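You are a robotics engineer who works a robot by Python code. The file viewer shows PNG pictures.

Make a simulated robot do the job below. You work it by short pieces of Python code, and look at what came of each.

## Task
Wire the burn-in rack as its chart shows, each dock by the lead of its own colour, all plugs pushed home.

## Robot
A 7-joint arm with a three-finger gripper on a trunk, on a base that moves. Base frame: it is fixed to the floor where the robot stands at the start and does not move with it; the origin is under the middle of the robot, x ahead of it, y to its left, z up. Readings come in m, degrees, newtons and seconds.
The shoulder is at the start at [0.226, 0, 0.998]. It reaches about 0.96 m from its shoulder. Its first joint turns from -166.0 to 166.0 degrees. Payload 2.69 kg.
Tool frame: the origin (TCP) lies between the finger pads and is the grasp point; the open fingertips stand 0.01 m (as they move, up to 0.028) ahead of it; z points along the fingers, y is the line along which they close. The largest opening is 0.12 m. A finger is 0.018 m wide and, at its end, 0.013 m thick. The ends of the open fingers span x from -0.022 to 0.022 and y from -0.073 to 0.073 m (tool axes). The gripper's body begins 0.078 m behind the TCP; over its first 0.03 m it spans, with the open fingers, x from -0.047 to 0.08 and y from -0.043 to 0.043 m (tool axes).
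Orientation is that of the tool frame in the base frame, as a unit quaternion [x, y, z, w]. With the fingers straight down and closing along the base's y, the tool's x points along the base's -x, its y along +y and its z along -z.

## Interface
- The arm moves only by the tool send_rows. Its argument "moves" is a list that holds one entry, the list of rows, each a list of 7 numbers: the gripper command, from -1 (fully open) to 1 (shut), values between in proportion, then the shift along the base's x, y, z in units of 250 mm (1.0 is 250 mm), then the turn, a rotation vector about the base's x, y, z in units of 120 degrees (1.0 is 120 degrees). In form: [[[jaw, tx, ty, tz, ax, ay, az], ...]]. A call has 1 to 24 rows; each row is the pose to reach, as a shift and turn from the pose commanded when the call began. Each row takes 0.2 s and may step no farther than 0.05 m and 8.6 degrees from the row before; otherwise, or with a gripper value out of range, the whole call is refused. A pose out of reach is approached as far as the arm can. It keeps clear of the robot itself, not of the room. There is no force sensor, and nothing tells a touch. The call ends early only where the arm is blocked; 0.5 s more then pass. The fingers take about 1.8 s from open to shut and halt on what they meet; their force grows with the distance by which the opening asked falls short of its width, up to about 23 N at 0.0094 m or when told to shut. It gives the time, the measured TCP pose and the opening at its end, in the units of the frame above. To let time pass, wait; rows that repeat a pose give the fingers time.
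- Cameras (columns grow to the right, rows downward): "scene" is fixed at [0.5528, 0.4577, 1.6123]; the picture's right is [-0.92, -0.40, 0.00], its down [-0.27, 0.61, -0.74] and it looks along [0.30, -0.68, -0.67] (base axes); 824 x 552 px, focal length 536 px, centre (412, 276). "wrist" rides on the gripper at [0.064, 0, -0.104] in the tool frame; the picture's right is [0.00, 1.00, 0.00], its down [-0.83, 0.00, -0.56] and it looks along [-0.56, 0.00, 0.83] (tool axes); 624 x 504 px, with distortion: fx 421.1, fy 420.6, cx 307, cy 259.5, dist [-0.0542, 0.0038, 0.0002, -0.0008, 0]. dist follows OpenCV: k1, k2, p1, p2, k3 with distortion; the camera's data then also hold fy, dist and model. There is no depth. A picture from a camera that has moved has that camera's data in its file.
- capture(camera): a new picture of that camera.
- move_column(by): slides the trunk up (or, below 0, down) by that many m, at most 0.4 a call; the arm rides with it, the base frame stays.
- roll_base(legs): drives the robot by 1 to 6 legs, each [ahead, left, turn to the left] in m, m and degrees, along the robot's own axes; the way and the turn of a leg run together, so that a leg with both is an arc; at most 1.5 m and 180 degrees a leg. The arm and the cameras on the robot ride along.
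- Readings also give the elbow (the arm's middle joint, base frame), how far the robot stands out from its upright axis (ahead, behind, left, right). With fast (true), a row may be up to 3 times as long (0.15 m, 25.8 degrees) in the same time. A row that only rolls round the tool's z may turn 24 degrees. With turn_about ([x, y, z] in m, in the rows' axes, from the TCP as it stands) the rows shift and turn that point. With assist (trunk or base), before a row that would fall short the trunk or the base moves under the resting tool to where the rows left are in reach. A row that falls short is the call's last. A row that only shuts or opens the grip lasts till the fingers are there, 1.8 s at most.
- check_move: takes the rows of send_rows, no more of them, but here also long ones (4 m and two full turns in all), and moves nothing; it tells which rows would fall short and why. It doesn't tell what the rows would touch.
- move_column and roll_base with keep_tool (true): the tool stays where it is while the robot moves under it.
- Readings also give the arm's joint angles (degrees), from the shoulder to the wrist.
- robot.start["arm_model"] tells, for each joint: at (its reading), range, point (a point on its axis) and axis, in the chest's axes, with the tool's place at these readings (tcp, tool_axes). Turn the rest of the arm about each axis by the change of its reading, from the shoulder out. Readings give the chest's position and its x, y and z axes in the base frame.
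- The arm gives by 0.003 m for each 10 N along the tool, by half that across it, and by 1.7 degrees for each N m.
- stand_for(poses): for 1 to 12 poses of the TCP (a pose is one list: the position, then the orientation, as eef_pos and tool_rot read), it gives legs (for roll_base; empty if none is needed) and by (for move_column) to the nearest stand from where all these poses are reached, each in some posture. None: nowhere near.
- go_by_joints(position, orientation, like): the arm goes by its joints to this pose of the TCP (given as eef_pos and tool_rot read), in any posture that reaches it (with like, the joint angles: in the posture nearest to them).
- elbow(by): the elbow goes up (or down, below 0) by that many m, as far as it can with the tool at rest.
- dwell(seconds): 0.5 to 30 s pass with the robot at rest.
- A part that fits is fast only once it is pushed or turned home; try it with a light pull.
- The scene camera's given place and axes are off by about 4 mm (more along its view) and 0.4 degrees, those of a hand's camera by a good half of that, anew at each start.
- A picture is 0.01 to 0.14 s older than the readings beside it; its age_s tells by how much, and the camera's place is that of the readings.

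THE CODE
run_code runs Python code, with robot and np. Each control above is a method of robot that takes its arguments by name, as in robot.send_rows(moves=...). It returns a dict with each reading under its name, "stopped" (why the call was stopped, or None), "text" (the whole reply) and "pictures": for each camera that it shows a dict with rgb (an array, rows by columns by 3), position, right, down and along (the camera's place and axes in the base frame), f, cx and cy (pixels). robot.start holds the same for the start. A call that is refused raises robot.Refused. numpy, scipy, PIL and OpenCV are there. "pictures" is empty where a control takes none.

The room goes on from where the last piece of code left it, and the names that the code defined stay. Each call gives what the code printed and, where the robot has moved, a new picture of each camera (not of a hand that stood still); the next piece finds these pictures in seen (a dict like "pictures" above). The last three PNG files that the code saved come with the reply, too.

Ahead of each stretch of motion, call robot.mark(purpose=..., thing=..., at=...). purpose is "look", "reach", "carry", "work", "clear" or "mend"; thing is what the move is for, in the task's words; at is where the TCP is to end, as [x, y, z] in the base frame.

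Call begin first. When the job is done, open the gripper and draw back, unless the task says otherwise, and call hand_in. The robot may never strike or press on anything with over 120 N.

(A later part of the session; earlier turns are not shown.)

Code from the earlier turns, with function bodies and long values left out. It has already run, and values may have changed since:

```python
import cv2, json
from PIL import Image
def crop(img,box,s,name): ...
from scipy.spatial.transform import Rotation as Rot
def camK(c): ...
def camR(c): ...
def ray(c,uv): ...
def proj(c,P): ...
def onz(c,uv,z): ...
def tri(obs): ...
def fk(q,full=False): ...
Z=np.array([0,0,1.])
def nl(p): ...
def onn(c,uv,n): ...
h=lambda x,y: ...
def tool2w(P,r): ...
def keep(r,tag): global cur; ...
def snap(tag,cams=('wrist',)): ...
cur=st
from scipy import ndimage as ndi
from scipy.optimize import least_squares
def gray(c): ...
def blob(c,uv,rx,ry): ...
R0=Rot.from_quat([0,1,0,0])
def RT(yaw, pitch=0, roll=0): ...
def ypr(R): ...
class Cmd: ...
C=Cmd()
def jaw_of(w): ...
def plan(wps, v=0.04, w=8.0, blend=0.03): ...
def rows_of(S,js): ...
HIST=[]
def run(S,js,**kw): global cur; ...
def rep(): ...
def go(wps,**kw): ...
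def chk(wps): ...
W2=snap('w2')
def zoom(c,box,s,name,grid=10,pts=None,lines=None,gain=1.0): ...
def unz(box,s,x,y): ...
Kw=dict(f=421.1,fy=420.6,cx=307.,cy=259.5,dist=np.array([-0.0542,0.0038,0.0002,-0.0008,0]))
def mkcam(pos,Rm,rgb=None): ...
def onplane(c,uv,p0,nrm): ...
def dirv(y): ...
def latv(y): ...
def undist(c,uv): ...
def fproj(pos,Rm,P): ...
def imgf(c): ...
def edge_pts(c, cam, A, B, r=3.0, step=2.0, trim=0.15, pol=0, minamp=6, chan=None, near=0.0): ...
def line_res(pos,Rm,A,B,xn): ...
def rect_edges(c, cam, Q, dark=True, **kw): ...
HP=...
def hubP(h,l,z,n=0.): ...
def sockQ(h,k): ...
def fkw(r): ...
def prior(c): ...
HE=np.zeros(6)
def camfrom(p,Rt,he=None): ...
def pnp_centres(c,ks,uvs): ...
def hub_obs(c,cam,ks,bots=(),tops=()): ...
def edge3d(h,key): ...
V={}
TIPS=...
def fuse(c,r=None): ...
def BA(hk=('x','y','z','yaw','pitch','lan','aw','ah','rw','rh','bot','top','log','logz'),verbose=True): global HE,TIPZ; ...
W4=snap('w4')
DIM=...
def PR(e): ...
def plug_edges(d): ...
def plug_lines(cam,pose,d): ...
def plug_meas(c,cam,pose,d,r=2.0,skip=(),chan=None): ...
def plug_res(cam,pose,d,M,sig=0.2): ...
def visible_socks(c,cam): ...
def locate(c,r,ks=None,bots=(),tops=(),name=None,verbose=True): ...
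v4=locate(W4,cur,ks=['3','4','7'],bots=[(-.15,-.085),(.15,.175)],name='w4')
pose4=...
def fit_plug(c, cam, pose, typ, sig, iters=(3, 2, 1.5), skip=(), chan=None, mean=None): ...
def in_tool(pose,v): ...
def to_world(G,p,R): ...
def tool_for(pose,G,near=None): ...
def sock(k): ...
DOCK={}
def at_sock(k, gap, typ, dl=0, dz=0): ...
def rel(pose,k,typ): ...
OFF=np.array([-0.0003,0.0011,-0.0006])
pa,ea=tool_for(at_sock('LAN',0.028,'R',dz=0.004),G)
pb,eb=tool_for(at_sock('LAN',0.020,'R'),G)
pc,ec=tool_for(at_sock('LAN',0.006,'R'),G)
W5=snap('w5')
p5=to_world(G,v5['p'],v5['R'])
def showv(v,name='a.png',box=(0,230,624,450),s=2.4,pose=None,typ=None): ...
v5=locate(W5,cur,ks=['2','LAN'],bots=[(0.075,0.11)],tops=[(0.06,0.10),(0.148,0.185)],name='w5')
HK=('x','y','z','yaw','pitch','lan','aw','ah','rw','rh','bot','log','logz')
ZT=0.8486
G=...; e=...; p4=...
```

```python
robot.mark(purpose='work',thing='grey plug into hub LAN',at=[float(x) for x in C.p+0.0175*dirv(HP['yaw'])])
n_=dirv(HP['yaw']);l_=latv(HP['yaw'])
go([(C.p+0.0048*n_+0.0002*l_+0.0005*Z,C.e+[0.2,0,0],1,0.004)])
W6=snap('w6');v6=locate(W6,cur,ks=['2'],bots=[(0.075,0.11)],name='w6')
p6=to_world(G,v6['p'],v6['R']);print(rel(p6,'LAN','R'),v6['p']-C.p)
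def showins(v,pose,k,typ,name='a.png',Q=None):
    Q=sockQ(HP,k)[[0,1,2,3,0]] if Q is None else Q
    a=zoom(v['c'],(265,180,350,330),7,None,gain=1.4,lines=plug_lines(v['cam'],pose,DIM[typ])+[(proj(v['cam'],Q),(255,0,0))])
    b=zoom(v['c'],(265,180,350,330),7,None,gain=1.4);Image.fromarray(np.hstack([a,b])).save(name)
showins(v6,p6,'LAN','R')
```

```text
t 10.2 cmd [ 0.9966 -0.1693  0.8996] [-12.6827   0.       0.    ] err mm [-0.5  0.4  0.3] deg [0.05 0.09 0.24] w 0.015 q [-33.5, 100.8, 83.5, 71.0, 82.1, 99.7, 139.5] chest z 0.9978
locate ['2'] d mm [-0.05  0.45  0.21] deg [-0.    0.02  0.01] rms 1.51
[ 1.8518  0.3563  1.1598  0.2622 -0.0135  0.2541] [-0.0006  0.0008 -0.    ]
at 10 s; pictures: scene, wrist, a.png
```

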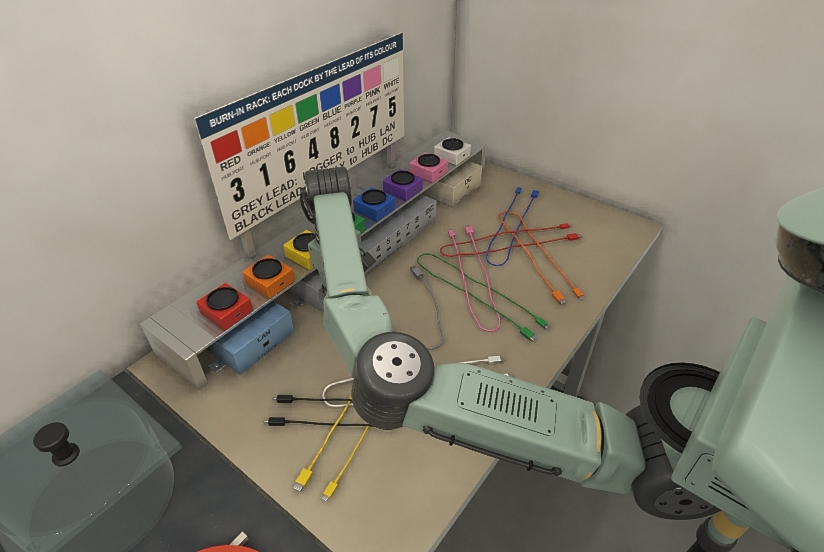

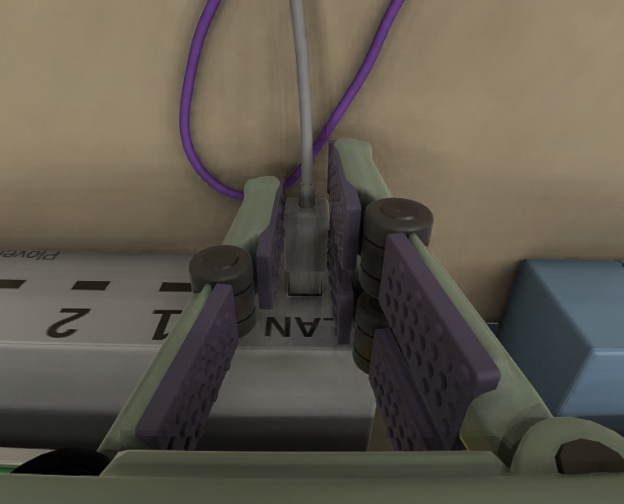

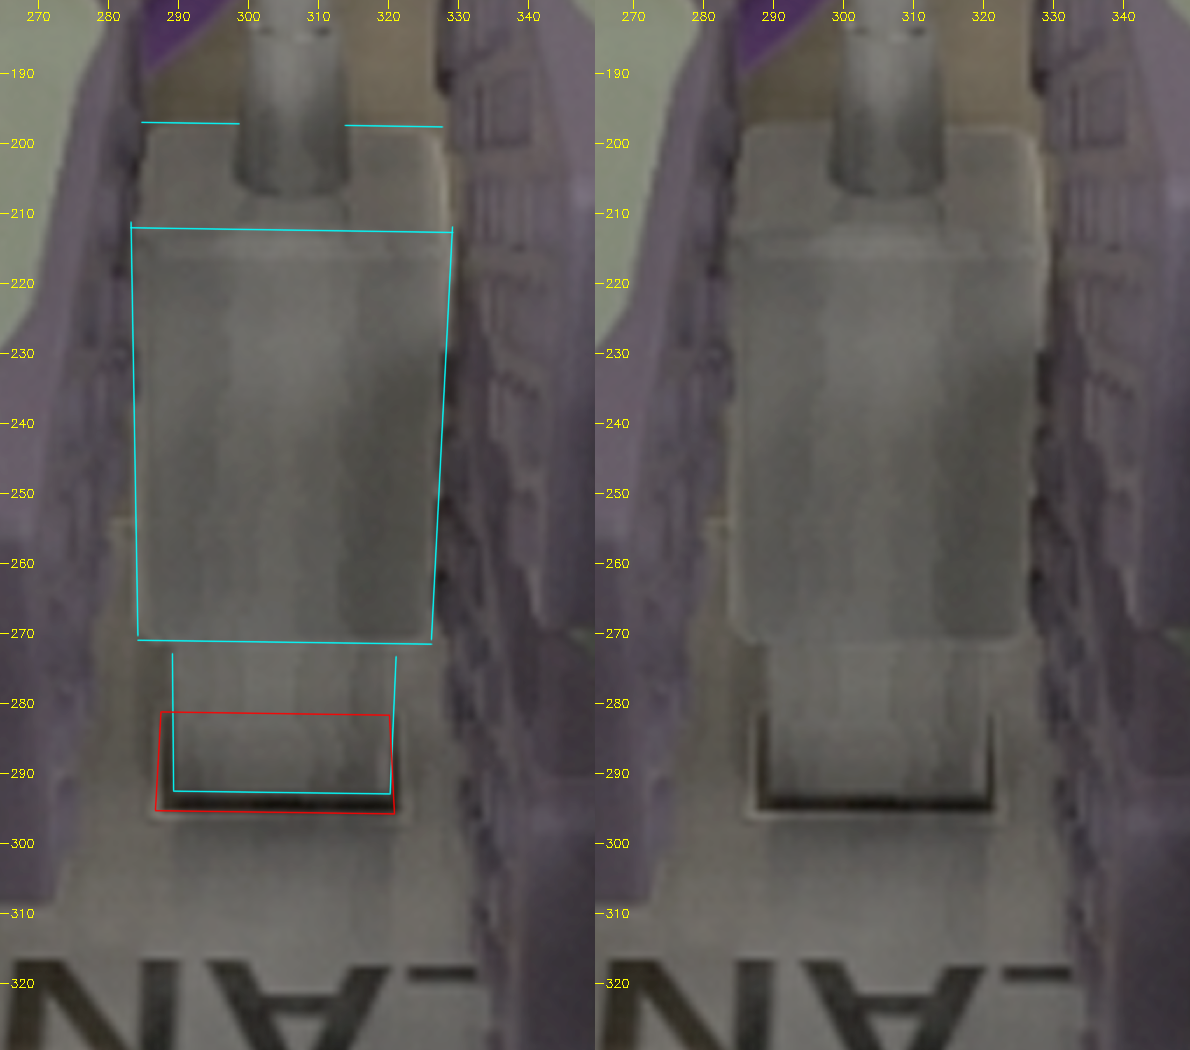

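```python
RES=0.0002
def rectify(c,cam,org,ax,hw,hh):
    ls=np.arange(-hw,hw+1e-9,RES);zs=np.arange(-hh,hh+1e-9,RES)
    P=org+ls[None,:,None]*ax+zs[:,None,None]*Z
    Q=(P-cam['position'])@camR(cam);x=Q[...,0]/Q[...,2];y=Q[...,1]/Q[...,2];r2=x*x+y*y;k1,k2,p1,p2,_=Kw['dist'];f=1+k1*r2+k2*r2*r2
    u=(x*f+2*p1*x*y+p2*(r2+2*x*x))*Kw['f']+Kw['cx'];v=(y*f+p1*(r2+2*y*y)+2*p2*x*y)*Kw['fy']+Kw['cy']
    im=cv2.remap(imgf(c),u.astype(np.float32),v.astype(np.float32),cv2.INTER_CUBIC,borderMode=cv2.BORDER_REPLICATE)
    return im,u,v
def gmask(w):
    m=np.ones((504,624),np.uint8);m[446:]=0
    if w<0.02:
        for poly in ([(286,172),(240,172),(222,240),(187,250),(186,285),(96,446),(196,446),(243,342),(260,322),(260,312),(279,312),(286,262)],
                     [(326,136),(376,136),(398,195),(437,205),(440,250),(560,420),(624,420),(624,446),(388,446),(365,378),(350,365),(349,346),(333,346),(326,290)]):
            cv2.fillPoly(m,[np.int32(poly)],0)
        m[:294,280:330]=0
    m[:2]=0;m[:,:2]=0;m[:,-2:]=0
    return m
def lab_org(k):
    if k=='LOG': return hubP(HP,HP['log'],0.0165)
    l=HP['lan'] if k[:3]=='LAN' else -HP['lan'] if k=='DC' else (4.5-int(k))*HP['pitch']
    return hubP(HP,l,0.0165)
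LABS={k:(0.009,0.010) for k in '12345678'};LABS.update(LAN=(0.017,0.008),DC=(0.016,0.009),LOG=(0.017,0.008))
TPL={}
def dark(im,sig=2.0):
    g=ndi.gaussian_filter(im.mean(2),sig);return g
def set_tpl(k,v,w=None):
    im,u,vv=rectify(v['c'],v['cam'],lab_org(k),latv(HP['yaw']),*LABS[k]);TPL[k]=dark(im)
def match(k,c,cam,mask,pad=0.003):
    hw,hh=LABS[k];org=lab_org(k);ax=latv(HP['yaw'])
    im,u,v=rectify(c,cam,org,ax,hw+pad,hh+pad);g=dark(im)
    m=cv2.remap(mask,u.astype(np.float32),v.astype(np.float32),cv2.INTER_NEAREST,borderValue=0)>0
    m=ndi.binary_erosion(m,iterations=4,border_value=1)
    T=TPL[k];p=int(round(pad/RES));yy,xx=np.mgrid[:T.shape[0],:T.shape[1]];mm=m[p:p+T.shape[0],p:p+T.shape[1]]
    dk=np.clip(np.percentile(T,80)-T,0,None);fr=(dk*mm).sum()/dk.sum()
    if fr<0.55: return None
    A=np.c_[T[mm],np.ones(mm.sum()),xx[mm],yy[mm]];Qm,_=np.linalg.qr(A);Qb,_=np.linalg.qr(A[:,1:])
    def f(s):
        b=ndi.map_coordinates(g,[yy[mm]+p+s[1],xx[mm]+p+s[0]],order=1,mode='nearest');b0=b-Qb@(Qb.T@b)
        return (b-Qm@(Qm.T@b))/np.linalg.norm(b0)
    best=min(((np.sum(f((a,b))**2),a,b) for a in (-6,-3,0,3,6) for b in (-8,-4,0,4,8)))
    s=least_squares(f,np.array(best[1:],float)+0.13,diff_step=None,x_scale=1.0);sc_=np.sqrt(max(0,1-np.sum(s.fun**2)))
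    cy,cx=ndi.center_of_mass(dk*mm);loc=np.array([cx*RES-hw,cy*RES-hh])
    P=org+loc[0]*ax+loc[1]*Z;Pm=P+s.x[0]*RES*ax+s.x[1]*RES*Z
    return sc_,P,proj(cam,Pm),s.x*RES*1e3
for k in '1234567': set_tpl(k,V['w2'])
for k in ('8','DC','LAN','LOG'): set_tpl(k,V['w1'])
Image.fromarray(np.uint8(np.hstack([np.pad(TPL[k],((0,101-TPL[k].shape[0]),(0,4)))[::-1,::-1] for k in TPL]).clip(0,255))).save('a.png')
for n in ('w1','w2','w3','w5','w6'):
    v=V[n];print(n,{k:(round(m[0],2),np.round(m[3],2)) for k in LABS for m in [match(k,v['c'],v['cam'],gmask(v['c']['gripper_width']))] if m and m[0]>0.7})
```

```text
w1 {'1': (np.float64(0.97), array([ 0.03, -0.12])), '2': (np.float64(0.99), array([0.02, 0.03])), '3': (np.float64(0.98), array([ 0.03, -0.02])), '4': (np.float64(0.97), array([0.02, 0.04])), '5': (np.float64(0.97), array([ 0.  , -0.08])), '6': (np.float64(0.98), array([ 0.02, -0.  ])), '7': (np.float64(0.98), array([-0.  ,  0.04])), '8': (np.float64(1.0), array([ 0.01, -0.  ])), 'LAN': (np.float64(1.0), array([0.01, 0.01])), 'DC': (np.float64(1.0), array([ 0.01, -0.01])), 'LOG': (np.float64(1.0), array([0., 0.]))}
w2 {'1': (np.float64(1.0), array([-0., -0.])), '2': (np.float64(1.0), array([ 0., -0.])), '3': (np.float64(1.0), array([ 0., -0.])), '4': (np.float64(1.0), array([-0.,  0.])), '5': (np.float64(1.0), array([ 0.01, -0.01])), '6': (np.float64(1.0), array([ 0.  , -0.01])), '7': (np.float64(1.0), array([ 0.01, -0.01])), 'DC': (np.float64(0.99), array([-0.05,  0.11]))}
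w3 {'3': (np.float64(0.99), array([ 0.01, -0.02])), '4': (np.float64(0.99), array([0.01, 0.06])), '5': (np.float64(0.99), array([0.03, 0.02])), '7': (np.float64(1.0), array([ 0.11, -0.12])), 'LAN': (np.float64(0.87), array([-0.08, -0.01]))}
w5 {'2': (np.float64(1.0), array([ 0.27, -0.02])), 'LAN': (np.float64(0.88), array([0.03, 0.03]))}
w6 {'2': (np.float64(0.99), array([0.43, 0.08])), 'LAN': (np.float64(0.86), array([0.44, 0.14]))}
at 10 s; pictures: a.png
```

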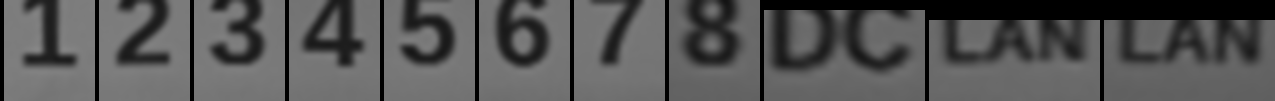

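```python
HP['labn']=0.0
def lab_lz(k,h=None):
    h=h or HP
    return (h['log'] if k=='LOG' else h['lan'] if k=='LAN' else -h['lan'] if k=='DC' else (4.5-int(k))*h['pitch']),0.0195
def lab_org(k,h=None):
    h=h or HP;l,z=lab_lz(k,h);return hubP(h,l,z,h['labn'])
LABS={k:(0.009,0.009) for k in '12345678'};LABS.update(LAN=(0.016,0.008),DC=(0.016,0.009),LOG=(0.016,0.008))
for k in '1234567': set_tpl(k,V['w2'])
for k in ('8','DC','LAN','LOG'): set_tpl(k,V['w1'])
LOFF={k:np.zeros(2) for k in LABS}
def lab_obs(c,cam,thr=0.85,only=None):
    out=[];mk=gmask(c['gripper_width'])
    for k in (only or LABS):
        o=lab_org(k)
        if (o-cam['position'])@cam['along']<0.03: continue
        u=proj(cam,o)
        if not(-10<u[0]<634 and 0<u[1]<450) or np.abs(fproj(cam['position'],camR(cam),o[None])).max()>0.9: continue
        m=match(k,c,cam,mk)
        if m and m[0]>thr: out.append((k,np.array([(m[1]-o)@latv(HP['yaw']),(m[1]-o)[2]]),undist(c,m[2])[0],m[0]))
    return out
def lab_res(cm,B,h=None,lo=None):
    h=h or HP;lo=lo or LOFF
    if not B: return np.zeros(0)
    P=np.array([lab_org(k,h)+(d[0]+lo[k][0])*latv(h['yaw'])+(d[1]+lo[k][1])*Z for k,d,_,_ in B])
    sg=np.array([0.1 if b[3]>0.96 else 0.2 for b in B])
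    return ((fproj(*cm,P)-np.array([b[2] for b in B]))*421/sg[:,None]).ravel()
def BA(hk,verbose=True):
    global HE
    vs=list(V);tp=list(TIPS);lk=list(LABS)
    for v in vs: V[v]['p0'],V[v]['R0']=fuse(V[v]['c'],V[v].get('r'))
    tpn={v:undist(Kw,[t[2] for t in TIPS[v]]) for v in tp}
    x0=np.r_[[HP[k] for k in hk],HE,np.zeros(6*len(vs)),np.ravel([LOFF[k] for k in lk]),[0.01 if v=='w1' else 0.025 for v in tp],0]
    def unpack(x):
        h=dict(HP);h.update(zip(hk,x));i=len(hk);he=x[i:i+6];i+=6;dv=x[i:i+6*len(vs)].reshape(-1,6);i+=6*len(vs);T=x[i:i+2*len(lk)].reshape(-1,2);i+=2*len(lk)
        return h,he,dv,dict(zip(lk,T)),x[i:-1],x[-1]
    def f(x,show=False):
        h,he,dv,lo,tz,dy=unpack(x);R=[he[:3]/0.002,he[3:]/0.004,[dy/0.0005],np.ravel(list(lo.values()))/0.001]
        for v,d in zip(vs,dv):
            cm=camfrom(V[v]['p0']+d[:3],Rot.from_rotvec(d[3:])*V[v]['R0'],he);R+=[d[:3]/0.0004,d[3:]/0.0008]
            rr=[line_res(*cm,*edge3d(h,e[0]),e[1])/((0.12 if e[0][0]=='s' else 0.5)*np.sqrt(len(e[1]))) for e in V[v]['E'] if len(e[1])]
            lr=lab_res(cm,V[v].get('B',[]),h,lo);R+=rr+[lr]
            if show and (rr or len(lr)): print(v,'rms',round(np.sqrt(sum((a**2).sum() for a in rr)/max(1,len(rr))),2),'lab',round(np.sqrt((lr**2).sum()/max(1,len(lr))),2),'d',np.round(d[:3]*1e3,2),np.round(np.degrees(d[3:]),2))
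        ct=camfrom(np.zeros(3),Rot.identity(),he)
        for v,z in zip(tp,tz):
            w=V[v]['c']['gripper_width']/2+dy;P=np.array([[t[0],t[1]*w,z] for t in TIPS[v]]);R.append(((fproj(*ct,P)-tpn[v])*421).ravel())
            if v=='w1': R.append([(z-0.010)/0.0005])
        return np.concatenate(R)
    s=least_squares(f,x0,x_scale='jac',loss='soft_l1',f_scale=2.0,max_nfev=25)
    h,he,dv,lo,tz,dy=unpack(s.x);HP.update(h);HE=he.copy();LOFF.update({k:v.copy() for k,v in lo.items()})
    for v,d in zip(vs,dv):
        V[v]['p']=V[v]['p0']+d[:3];V[v]['R']=Rot.from_rotvec(d[3:])*V[v]['R0'];V[v]['cam']=mkcam(*camfrom(V[v]['p'],V[v]['R']),V[v]['c']['rgb'])
    if verbose:
        f(s.x,True);sd=np.sqrt(np.diag(np.linalg.pinv(s.jac.T@s.jac)))
        print({k:(round(float(h[k]),5),round(float(e),5)) for k,e in zip(hk,sd)});print('HE',he[:3]*1e3,np.degrees(he[3:]),'sd',sd[len(hk):len(hk)+3]*1e3,np.degrees(sd[len(hk)+3:len(hk)+6]))
V.pop('w0')
for n,v in V.items(): v['B']=lab_obs(v['c'],v['cam'])
HK=('x','y','z','yaw','pitch','lan','aw','ah','rw','rh','bot','log','logz','labn')
BA(HK)
p4,e=fit_plug(W4,V['w4']['cam'],pose4,'R',[.002,.002,.0005,3,.3,.3]);print(p4,e)
G=in_tool(p4,V['w4'])
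for n in ('w5','w6'): print(rel(to_world(G,V[n]['p'],V[n]['R']),'LAN','R'))
for p_,e_,r in HIST:
    a,b=fkw(r);print(p_,'fk',np.round((a-p_)*1e3,1),'eef',np.round((r['eef_pos']-p_)*1e3,1),np.round(ypr(b)-e_,2))
for n,i in zip(('w2','w3','w4','w5','w6'),range(5)): print(n,np.round((V[n]['p']-HIST[i][0])*1e3,2),np.round(ypr(V[n]['R'])-HIST[i][1],2))
```

```text
w1 rms 0.76 lab 0.31 d [0.04 0.41 0.08] [ 0.   -0.01  0.04]
w2 rms 0.9 lab 0.28 d [ 0.3  -0.08 -0.07] [ 0.06 -0.   -0.04]
w3 rms 1.14 lab 0.23 d [-0.29 -0.83 -0.03] [-0.03  0.    0.  ]
w4 rms 1.49 lab 0.0 d [0.37 0.02 0.35] [-0.06  0.    0.03]
w5 rms 0.91 lab 0.32 d [-0.68  0.28 -0.2 ] [ 0.02  0.01 -0.03]
w6 rms 1.16 lab 0.39 d [ 0.14  0.01 -0.11] [ 0.01 -0.01  0.01]
{'x': (0.99157, 0.00041), 'y': (-0.3406, 0.0003), 'z': (0.87405, 0.00069), 'yaw': (-13.52983, 0.08311), 'pitch': (0.03404, 4e-05), 'lan': (0.16832, 0.00022), 'aw': (0.01322, 3e-05), 'ah': (0.00564, 3e-05), 'rw': (0.01293, 6e-05), 'rh': (0.00891, 8e-05), 'bot': (-0.02438, 0.00014), 'log': (0.33071, 0.00042), 'logz': (-2e-05, 0.00016), 'labn': (0.00024, 7e-05)}
HE [ 0.1635 -0.0885 -0.842 ] [-0.0603  0.1935 -0.2492] sd [0.2706 0.1438 0.616 ] [0.0771 0.0476 0.0641]
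[  0.9206  -0.2892   0.8548 -18.2036   0.0974  -0.1215] 1.4078531338657831
[ 5.8123 -0.1786 -0.4871 -0.2308  0.1299  0.298 ]
[ 1.4807 -0.0039  0.7121  0.279   0.0385  0.2814]
[ 0.85  -0.27   0.985] fk [-0.3  0.9 -0.5] eef [-1.3  0.4 -0.4] [ 0.09 -0.14  0.09]
[ 0.8989 -0.2823  0.903 ] fk [ 0.6  1.9 -0.9] eef [-0.5  2.  -1.4] [0.07 0.15 0.02]
[ 0.8988 -0.2829  0.8794] fk [ 0.   1.4 -0.4] eef [ 0.3  2.  -0.7] [-0.1   0.17 -0.02]
[ 0.9919 -0.1684  0.8991] fk [ 1.1  1.  -1.2] eef [ 0.5  0.4 -1.7] [-0.25  0.13  0.23]
[ 0.9966 -0.1693  0.8996] fk [ 0.   1.3 -1.1] eef [-0.5  0.4  0.3] [0.07 0.11 0.33]
w2 [-1.2   0.41 -0.22] [ 0.09 -0.13  0.04]
w3 [-0.63  0.73 -0.96] [ 0.04  0.12 -0.02]
w4 [-0.15  0.96 -0.16] [ 0.01  0.15 -0.15]
w5 [ 0.11  0.59 -1.1 ] [-0.25  0.18  0.27]
w6 [-0.38  0.37 -0.35] [0.06 0.09 0.25]
at 10 s; pictures: none, as the robot has not moved
```

```python
def locate(c,r,ks=None,bots=(),name=None,verbose=True,drop=(),labs=None):
    p0,Rt=fuse(c,r);x=np.zeros(6);mk=lambda x:camfrom(p0+x[:3],Rot.from_rotvec(x[3:])*Rt);E=[];kk=[];B=[]
    for it,rad in enumerate((None,2,1.5)):
        cam=mkcam(*mk(x));E=[]
        if it!=1: B=lab_obs(c,cam,only=labs)
        if rad:
            kk=ks if ks is not None else visible_socks(c,cam)
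            for k in kk:
                for i,pt in enumerate(rect_edges(c,cam,sockQ(HP,k),r=rad,step=1.5,trim=0.25)):
                    if len(pt) and (k,i) not in drop: E.append((('s',k,i),undist(c,pt),pt))
        def f(x):
            cm=mk(x);return np.concatenate([x[:3]/0.0006,x[3:]/0.0008,lab_res(cm,B)]+[line_res(*cm,*edge3d(HP,e[0]),e[1])/(0.13*np.sqrt(len(e[1]))) for e in E])
        s=least_squares(f,x,x_scale=1e-3,loss='soft_l1');x=s.x
    v=dict(c=c,r=r,E=E,B=B,p=p0+x[:3],R=Rot.from_rotvec(x[3:])*Rt,cam=mkcam(*mk(x),c['rgb']),ks=kk)
    if verbose: print('locate',kk,[b[0] for b in B],'d mm',np.round(x[:3]*1e3,2),'deg',np.round(np.degrees(x[3:]),2),'rms',round(np.sqrt((s.fun[6:]**2).sum()/max(1,len(E)+2*len(B))),2),'off',np.round(hubv(v['p']-C.p)*1e3,2))
    if name: V[name]=v
    return v
def hubv(d): return np.array([d@dirv(HP['yaw']),d@latv(HP['yaw']),d[2]])
n_=dirv(HP['yaw']);l_=latv(HP['yaw'])
go([(C.p+0.001*n_-0.0006*Z,C.e,1,0.002),(C.p+0.0045*n_-0.0006*Z,C.e,1,0.003)])
W7=snap('w7');v7=locate(W7,cur,ks=['2'])
p7=to_world(G,v7['p'],v7['R']);print(rel(p7,'LAN','R'))
showins(v7,p7,'LAN','R')
```

```text
t 11.3 cmd [ 1.001  -0.1704  0.899 ] [-12.6827   0.       0.    ] err mm [-0.8 -0.   1.1] deg [ 0.05 -0.14  0.22] w 0.015 q [-32.8, 100.8, 83.7, 69.5, 82.1, 99.8, 140.3] chest z 0.9978
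locate ['2'] ['1', '2', 'LAN'] d mm [-0.18  0.64 -0.62] deg [ 0.   -0.01  0.01] rms 0.95 off [-1.47  0.36 -0.12]
[-1.9126  0.076   0.2061  0.2848 -0.1871  0.2455]
at 11 s; pictures: scene, wrist, a.png
```

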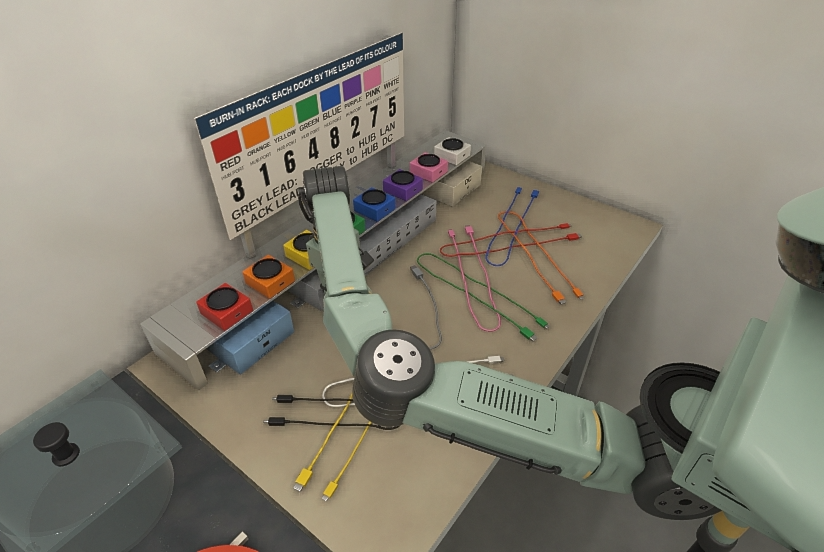

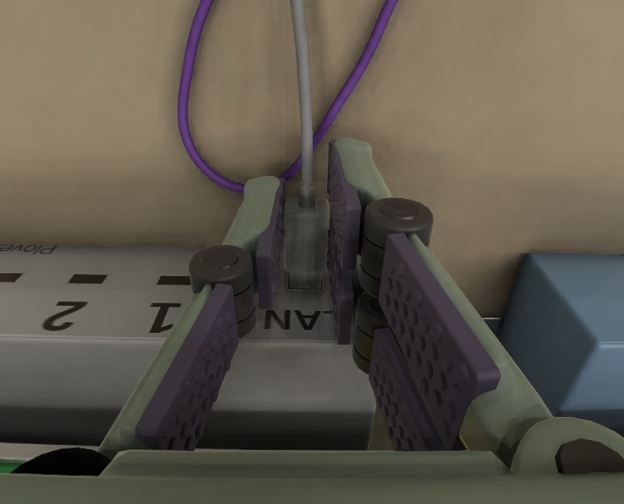

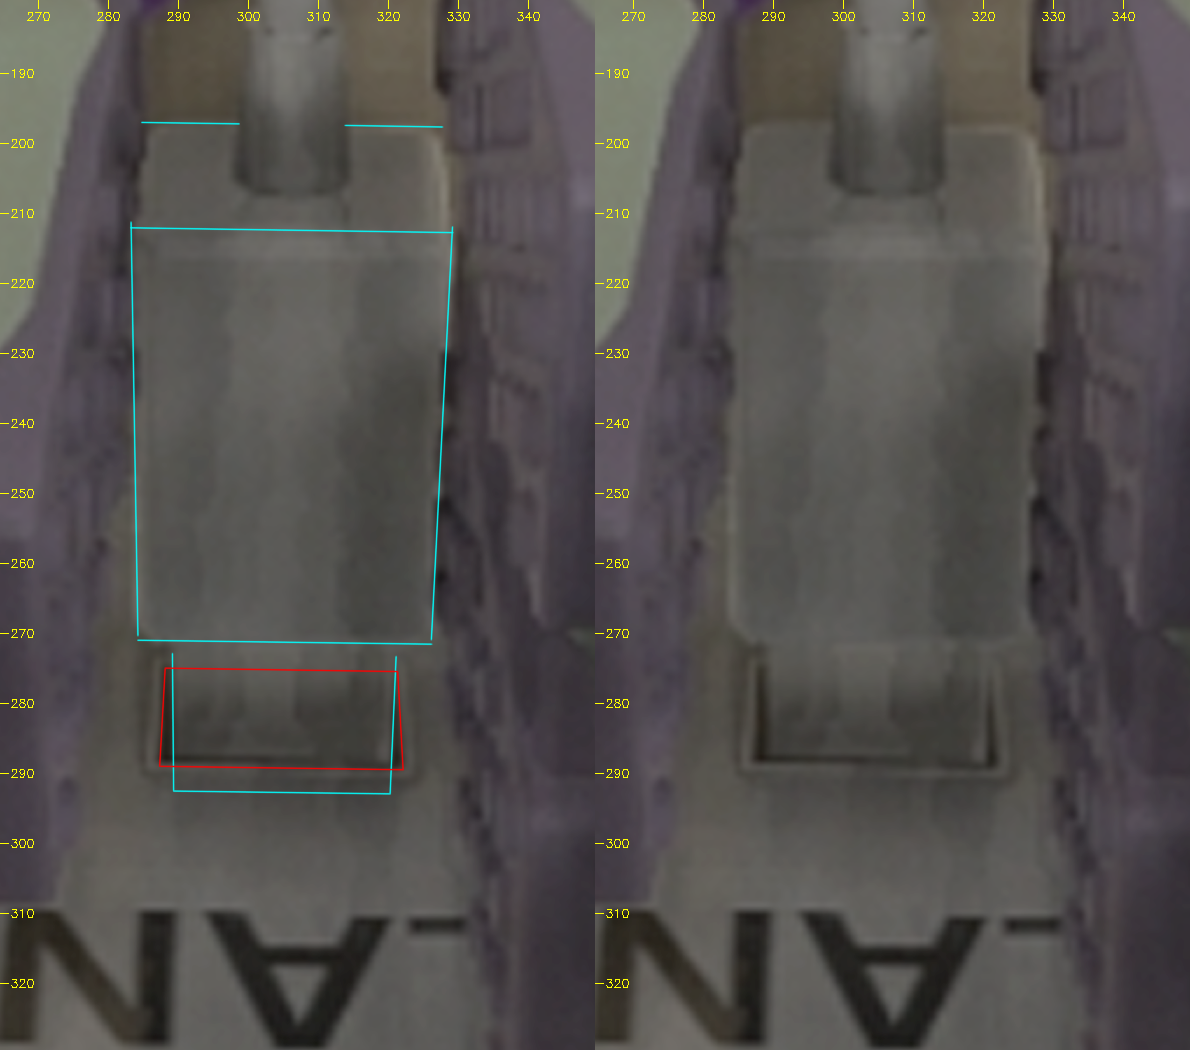

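```python
go([(C.p+0.0108*n_-0.0002*Z,C.e,1,0.004)])
W8=snap('w8');v8=locate(W8,cur,ks=['2'])
p8=to_world(G,v8['p'],v8['R']);print(rel(p8,'LAN','R'))
showins(v8,p8,'LAN','R')
```

```text
t 12.3 cmd [ 1.0115 -0.1729  0.8988] [-12.6827   0.       0.    ] err mm [-3.4  0.7 -0. ] deg [-0.17 -0.59  0.16] w 0.015 q [-31.1, 100.8, 84.1, 66.0, 82.3, 100.2, 142.3] chest z 0.9978
locate ['2'] ['1', '2'] d mm [ 0.5   0.7  -0.52] deg [-0.01 -0.03  0.03] rms 1.04 off [-2.77  0.49  0.17]
[-11.2255   0.0489   0.0363   0.0775  -0.6181   0.1754]
at 12 s; pictures: scene, wrist, a.png
```

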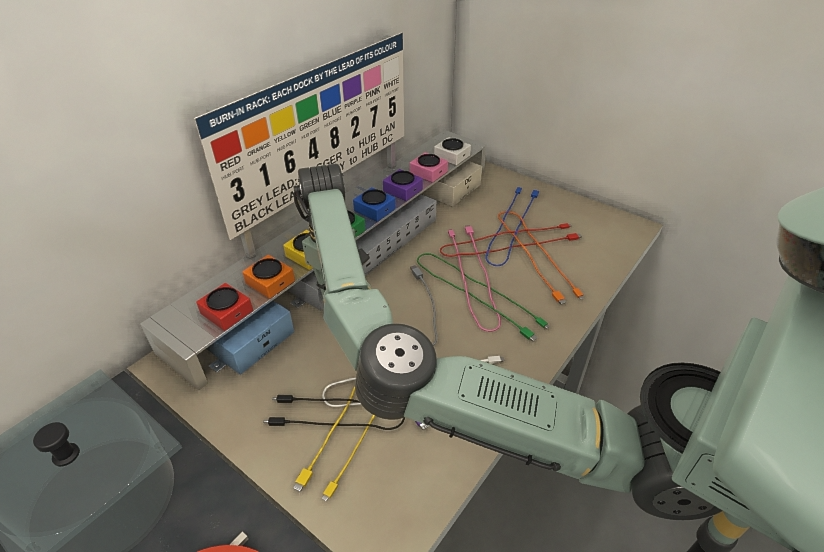

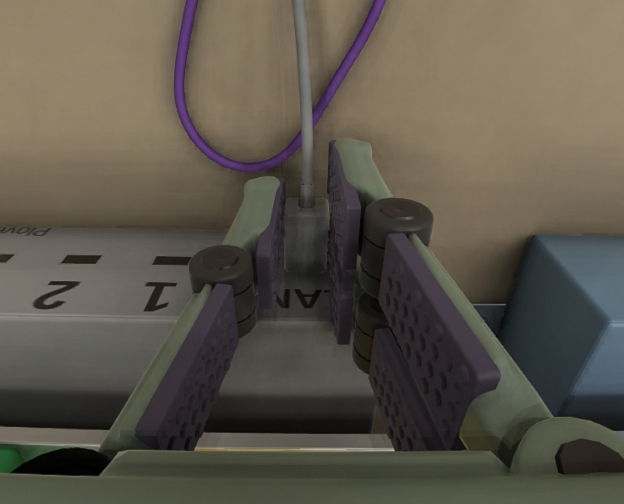

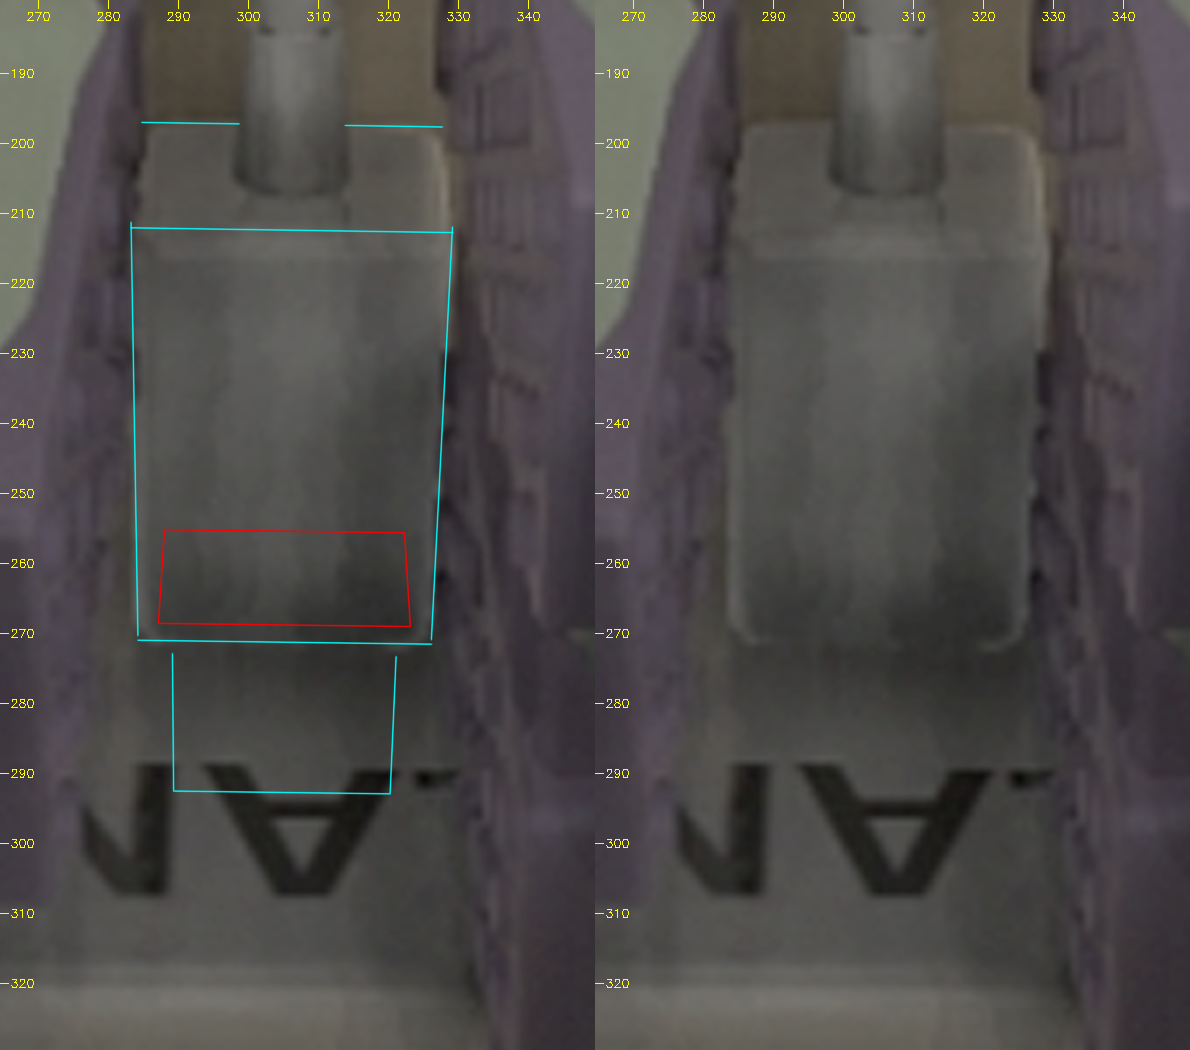

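```python
go([(C.p+0.0015*n_,C.e,1,0.003)])
W9=snap('w9');v9=locate(W9,cur,ks=['2'])
print(rel(to_world(G,v9['p'],v9['R']),'LAN','R'))
go([(C.p-0.0055*n_,C.e,1,0.003)])
W10=snap('w10');v10=locate(W10,cur,ks=['2'])
p10=to_world(G,v10['p'],v10['R']);print(rel(p10,'LAN','R'))
showins(v10,p10,'LAN','R')
```

```text
t 12.7 cmd [ 1.0129 -0.1732  0.8988] [-12.6827   0.       0.    ] err mm [-4.7  0.9 -0. ] deg [-0.17 -0.71  0.15] w 0.015 q [-30.9, 100.8, 84.2, 65.6, 82.3, 100.3, 142.4] chest z 0.9979
locate ['2'] ['1', '2'] d mm [ 0.72 -0.01 -0.54] deg [-0.01 -0.04  0.03] rms 1.0 off [-4.08  0.41  0.01]
[-11.3764  -0.0357  -0.1887   0.071   -0.7249   0.169 ]
t 13.6 cmd [ 1.0076 -0.1719  0.8988] [-12.6827   0.       0.    ] err mm [ 0.4 -0.2 -0.3] deg [-0.06  0.09  0.24] w 0.015 q [-31.6, 100.8, 83.9, 67.0, 82.4, 99.7, 141.9] chest z 0.9977
locate ['2'] ['1', '2'] d mm [0.64 0.59 0.25] deg [-0.03  0.01  0.01] rms 0.84 off [0.68 0.63 0.21]
[-10.9586   0.2625   0.4683   0.1652   0.0327   0.2354]
at 14 s; pictures: scene, wrist, a.png
```

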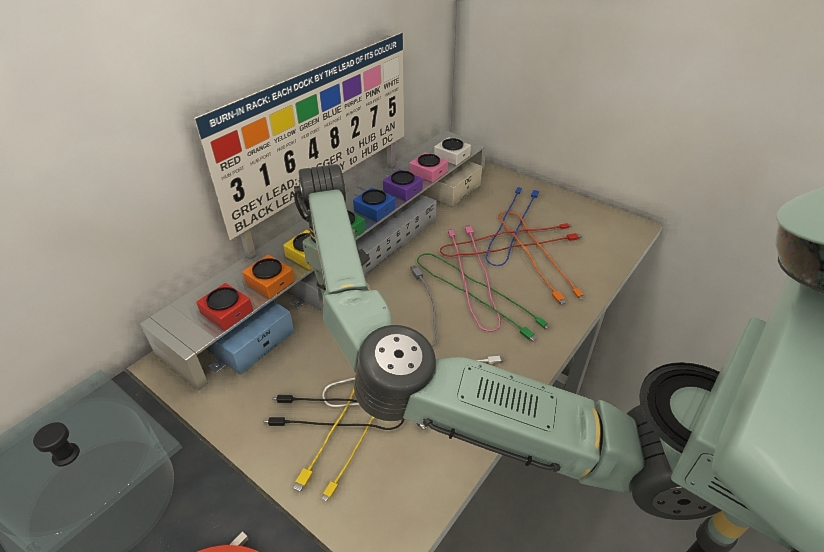

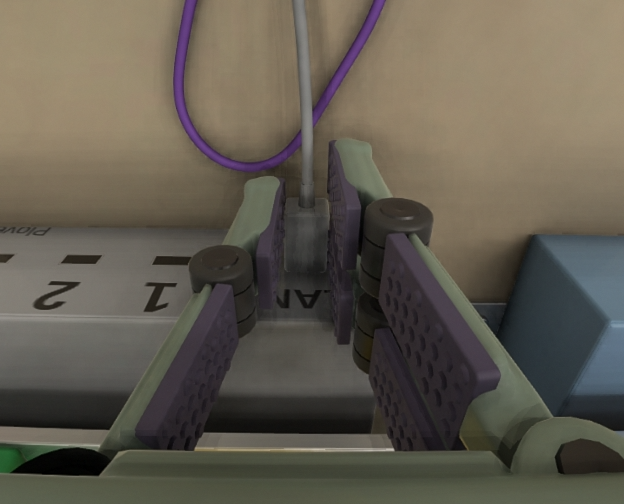

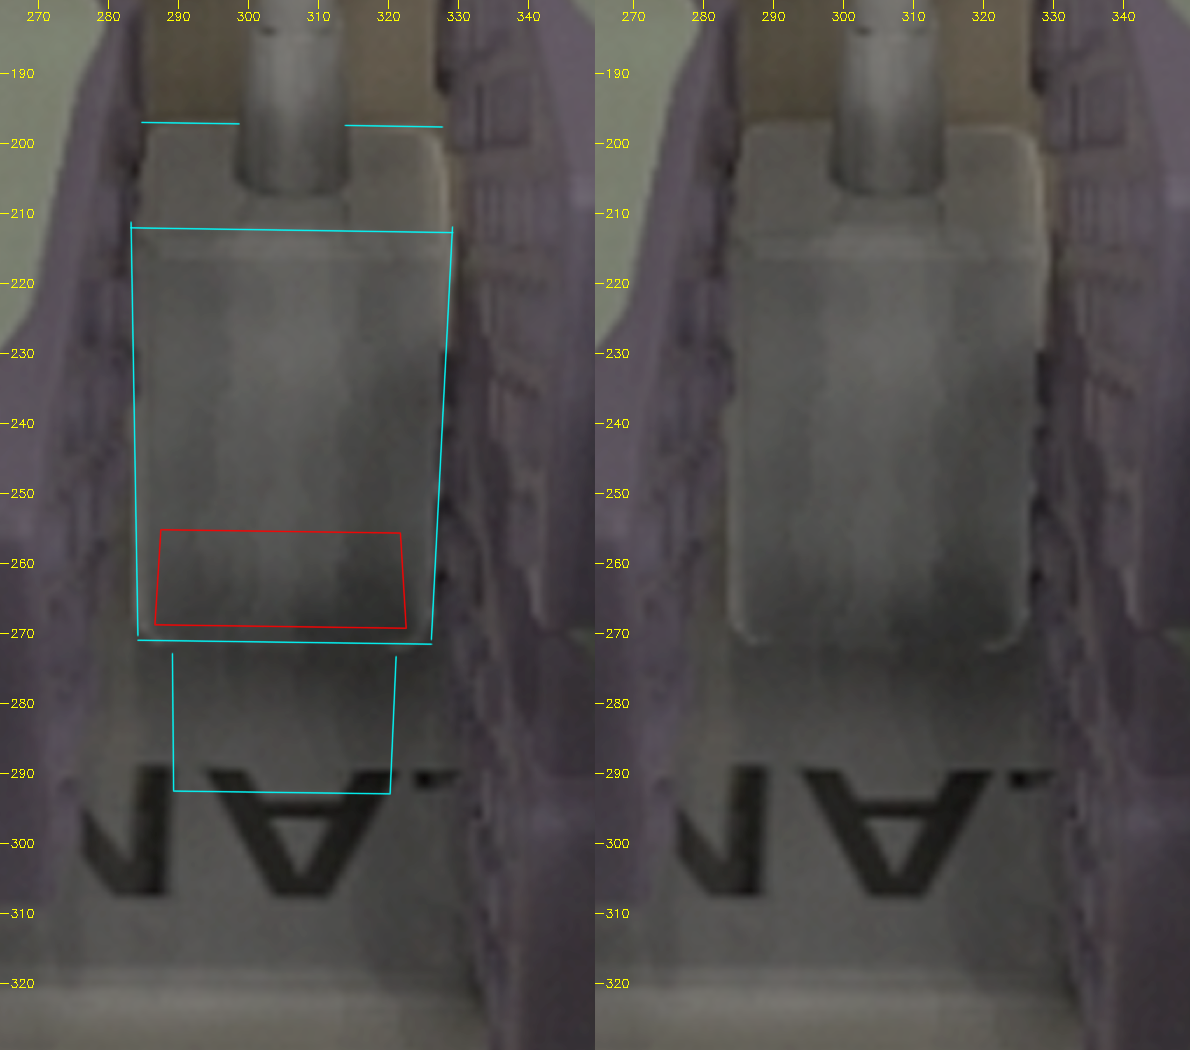

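```python
def init_plug(cam,front,rear,typ,z=None):
    d=DIM[typ];z=ZT+d['H']/2+0.0002 if z is None else z
    q=onz(cam,[front,rear],z+d['H']/2);dd=q[0]-q[1];u=dd/np.linalg.norm(dd);m=q.mean(0)+u*d['L']/2
    return np.r_[m[0],m[1],z,np.degrees(np.arctan2(dd[1],dd[0])),0,0]
BACK=0.0235;GZ=0.0296   # TCP behind the plug's shoulder; TCP above the bench when gripping
def grasp_pose(pose,dz=0.):
    p=pose[:3]-BACK*dirv(pose[3]);p[2]=ZT+GZ+dz;return p
def near(y,ref=None):
    ref=C.e[0] if ref is None else ref;return (y-ref+180)%360-180+ref
pg=init_plug(V['w2']['cam'],(236.4,247.5),(238,215.2),'R');pg,e=fit_plug(W2,V['w2']['cam'],pg,'R',[.003,.003,.0002,5,.1,.1]);print(pg,e)
j=jaw_of(0.030)
robot.mark(purpose='clear',thing='grey plug in hub LAN',at=[float(x) for x in C.p+[0,0,0.03]])
S=np.array([np.r_[C.p+0.0007*n_,C.e]]);run(np.r_[[np.r_[C.p,C.e]]],[j])
hp=grasp_pose(pg,0.026)
robot.mark(purpose='reach',thing='grey lead, second plug',at=[float(x) for x in grasp_pose(pg)])
go([(C.p-0.006*n_+0.025*Z,C.e,j,0.02),(C.p-0.04*n_+0.035*Z-0.03*l_,C.e,j,0.04),(hp+[0,0,0.012]-OFF,pg[3],j,0.045),(hp-OFF,pg[3],j,0.02)])
c=snap('h');v=locate(c,cur,name='w11')
pg2,e=fit_plug(c,v['cam'],pg,'R',[.005,.005,.0002,10,.1,.1],iters=(5,3,2,1.5));print(pg2,e)
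zoom(c,(245,130,370,300),6,'a.png',gain=1.4,lines=plug_lines(v['cam'],pg2,DIM['R']))
```

```text
[  0.9146  -0.3327   0.8546 -22.5169   0.0464  -0.008 ] 3.0671951528875616
t 16.4 cmd [ 0.8932 -0.3248  0.9048] [-22.5169   0.       0.    ] err mm [-0.2  0.2 -2.5] deg [0.03 0.11 0.02] w 0.0301 q [-19.7, 101.9, 83.3, 78.0, 79.7, 98.9, 128.1] chest z 0.9978
locate ['5', '6'] ['5', '6'] d mm [0.88 0.59 0.18] deg [ 0.01 -0.    0.01] rms 0.97 off [ 0.4   0.91 -1.68]
[  0.9149  -0.3321   0.8572 -24.6476   0.0701   0.0106] 5.7539871034641425
at 16 s; pictures: scene, wrist, a.png
```

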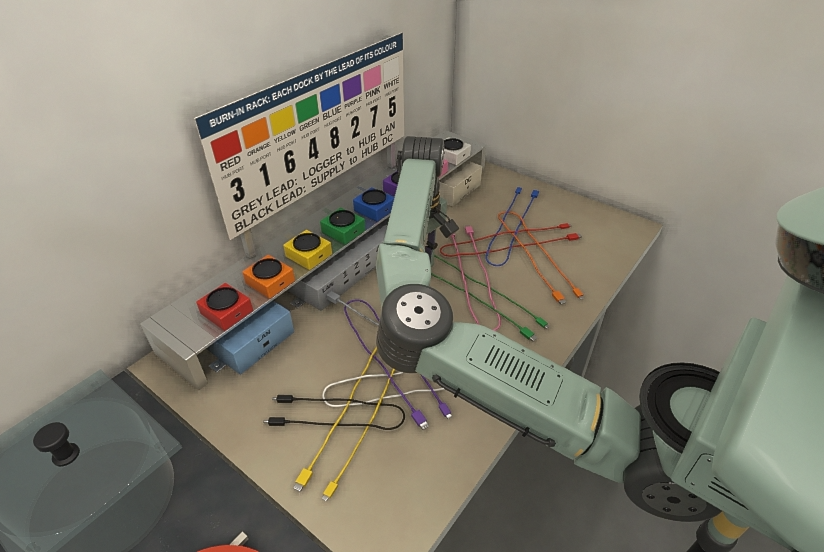

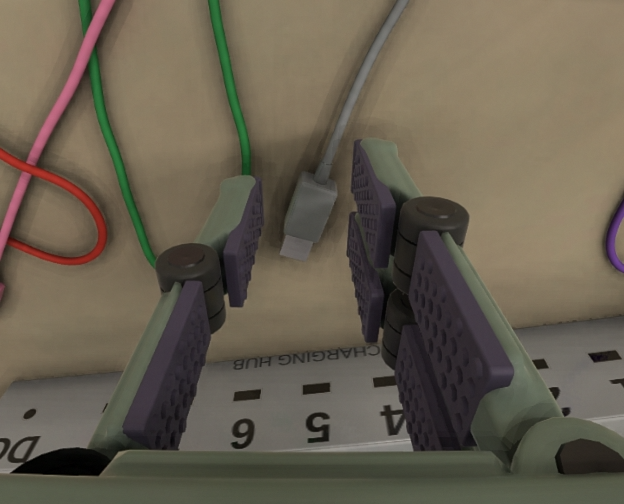

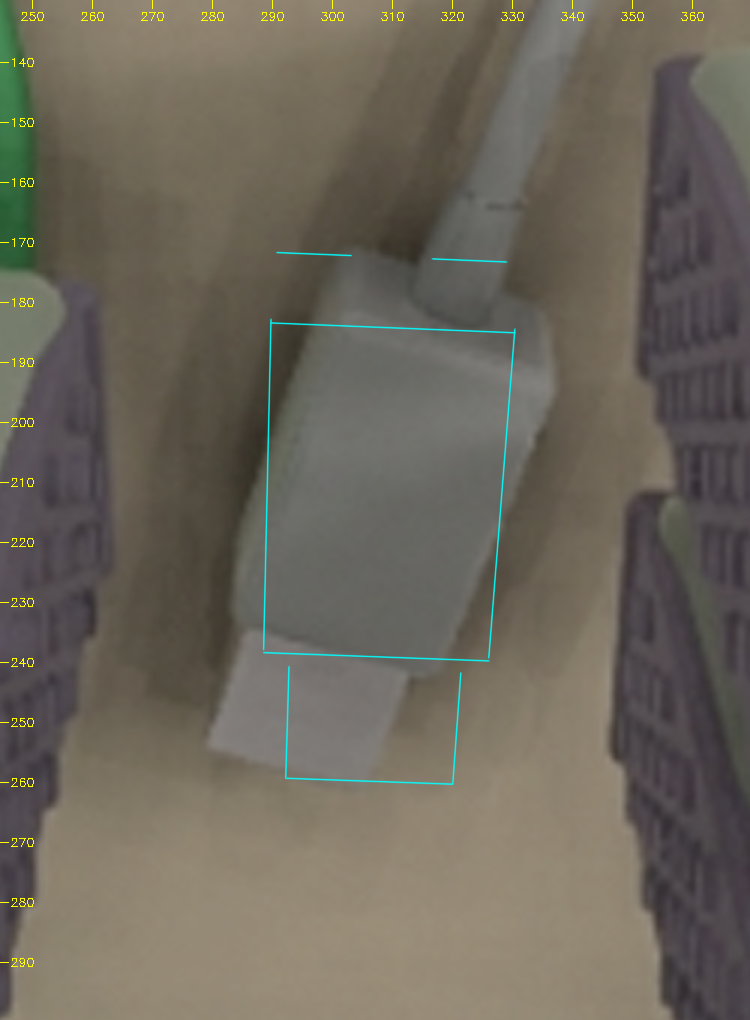

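```python
def showplug(v,pose,typ,name='a.png',s=6,m=62):
    u=proj(v['cam'],pose[:3]-0.008*dirv(pose[3]));box=(u[0]-m,u[1]-m*1.15,u[0]+m,u[1]+m*1.15)
    zoom(v['c'],box,s,name,gain=1.4,lines=plug_lines(v['cam'],pose,DIM[typ]))
pg=init_plug(v['cam'],(300.5,239),(317,187),'R');pg,e=fit_plug(c,v['cam'],pg,'R',[.003,.003,.0002,5,.3,.3]);print(pg,e)
showplug(v,pg,'R','b.png')
def grip(v,pose,w=0.03,dz=0.,back=None,e=None):
    global vg,cg
    off=0.5*(v['p']-C.p)+0.5*OFF;p=grasp_pose(pose,dz)-off;j=jaw_of(w);y=near(pose[3])
    if back is not None: p=p+(BACK-back)*dirv(y)
    e=np.array([y,0,0]) if e is None else e
    mid=p.copy();mid[2]=p[2]+0.015
    S,js=plan([(mid,e,j,0.015),(p,e,j,0.011)]);S=np.vstack([S,S[-1]]);js=js+[1.0]
    run(S,js);rep();cg=snap('grip');vg=locate(cg,cur)
def inhand(v,pose,typ,name='a.png',skip=(),sig=(.003,.003,.0004,6,.5,.5),chan=None):
    global G
    p=pose.copy();e=ypr(v['R']);p[:2]=(v['p']+BACK*dirv(e[0]))[:2];p[3]=e[0]-0.5
    u=(pose[:3]-v['p'])@dirv(e[0]);p[:2]+=(u-BACK)*dirv(e[0])[:2]
    p,err=fit_plug(v['c'],v['cam'],p,typ,sig,skip=skip,chan=chan);G=in_tool(p,v)
    print('in hand',np.round(G[0]*1e3,2),'ypr',np.round(to_world(G,np.zeros(3),R0)[3:],2),'z',round(p[2]-ZT,5),'fit',round(err,2));showplug(v,p,typ,name);return p
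grip(v,pg,0.027);ph=inhand(vg,pg,'R')
```

```text
[  0.9146  -0.3351   0.8551 -39.1879  -0.0104   1.4078] 3.67272456906408
t 18.6 cmd [ 0.8962 -0.3212  0.8793] [-39.1879   0.       0.    ] err mm [-0.2  2.1 -1.3] deg [-0.22  0.11  0.04] w 0.0152 q [-20.8, 99.5, 83.9, 79.8, 81.7, 97.6, 145.0] chest z 0.9978
locate [] [] d mm [0. 0. 0.] deg [0. 0. 0.] rms 0.0 off [-1.29  0.97 -0.83]
in hand [-24.4   -0.27  23.55] ypr [-1.1   1.03  1.03] z 0.00642 fit 1.72
at 19 s; pictures: scene, wrist, b.png, a.png
```

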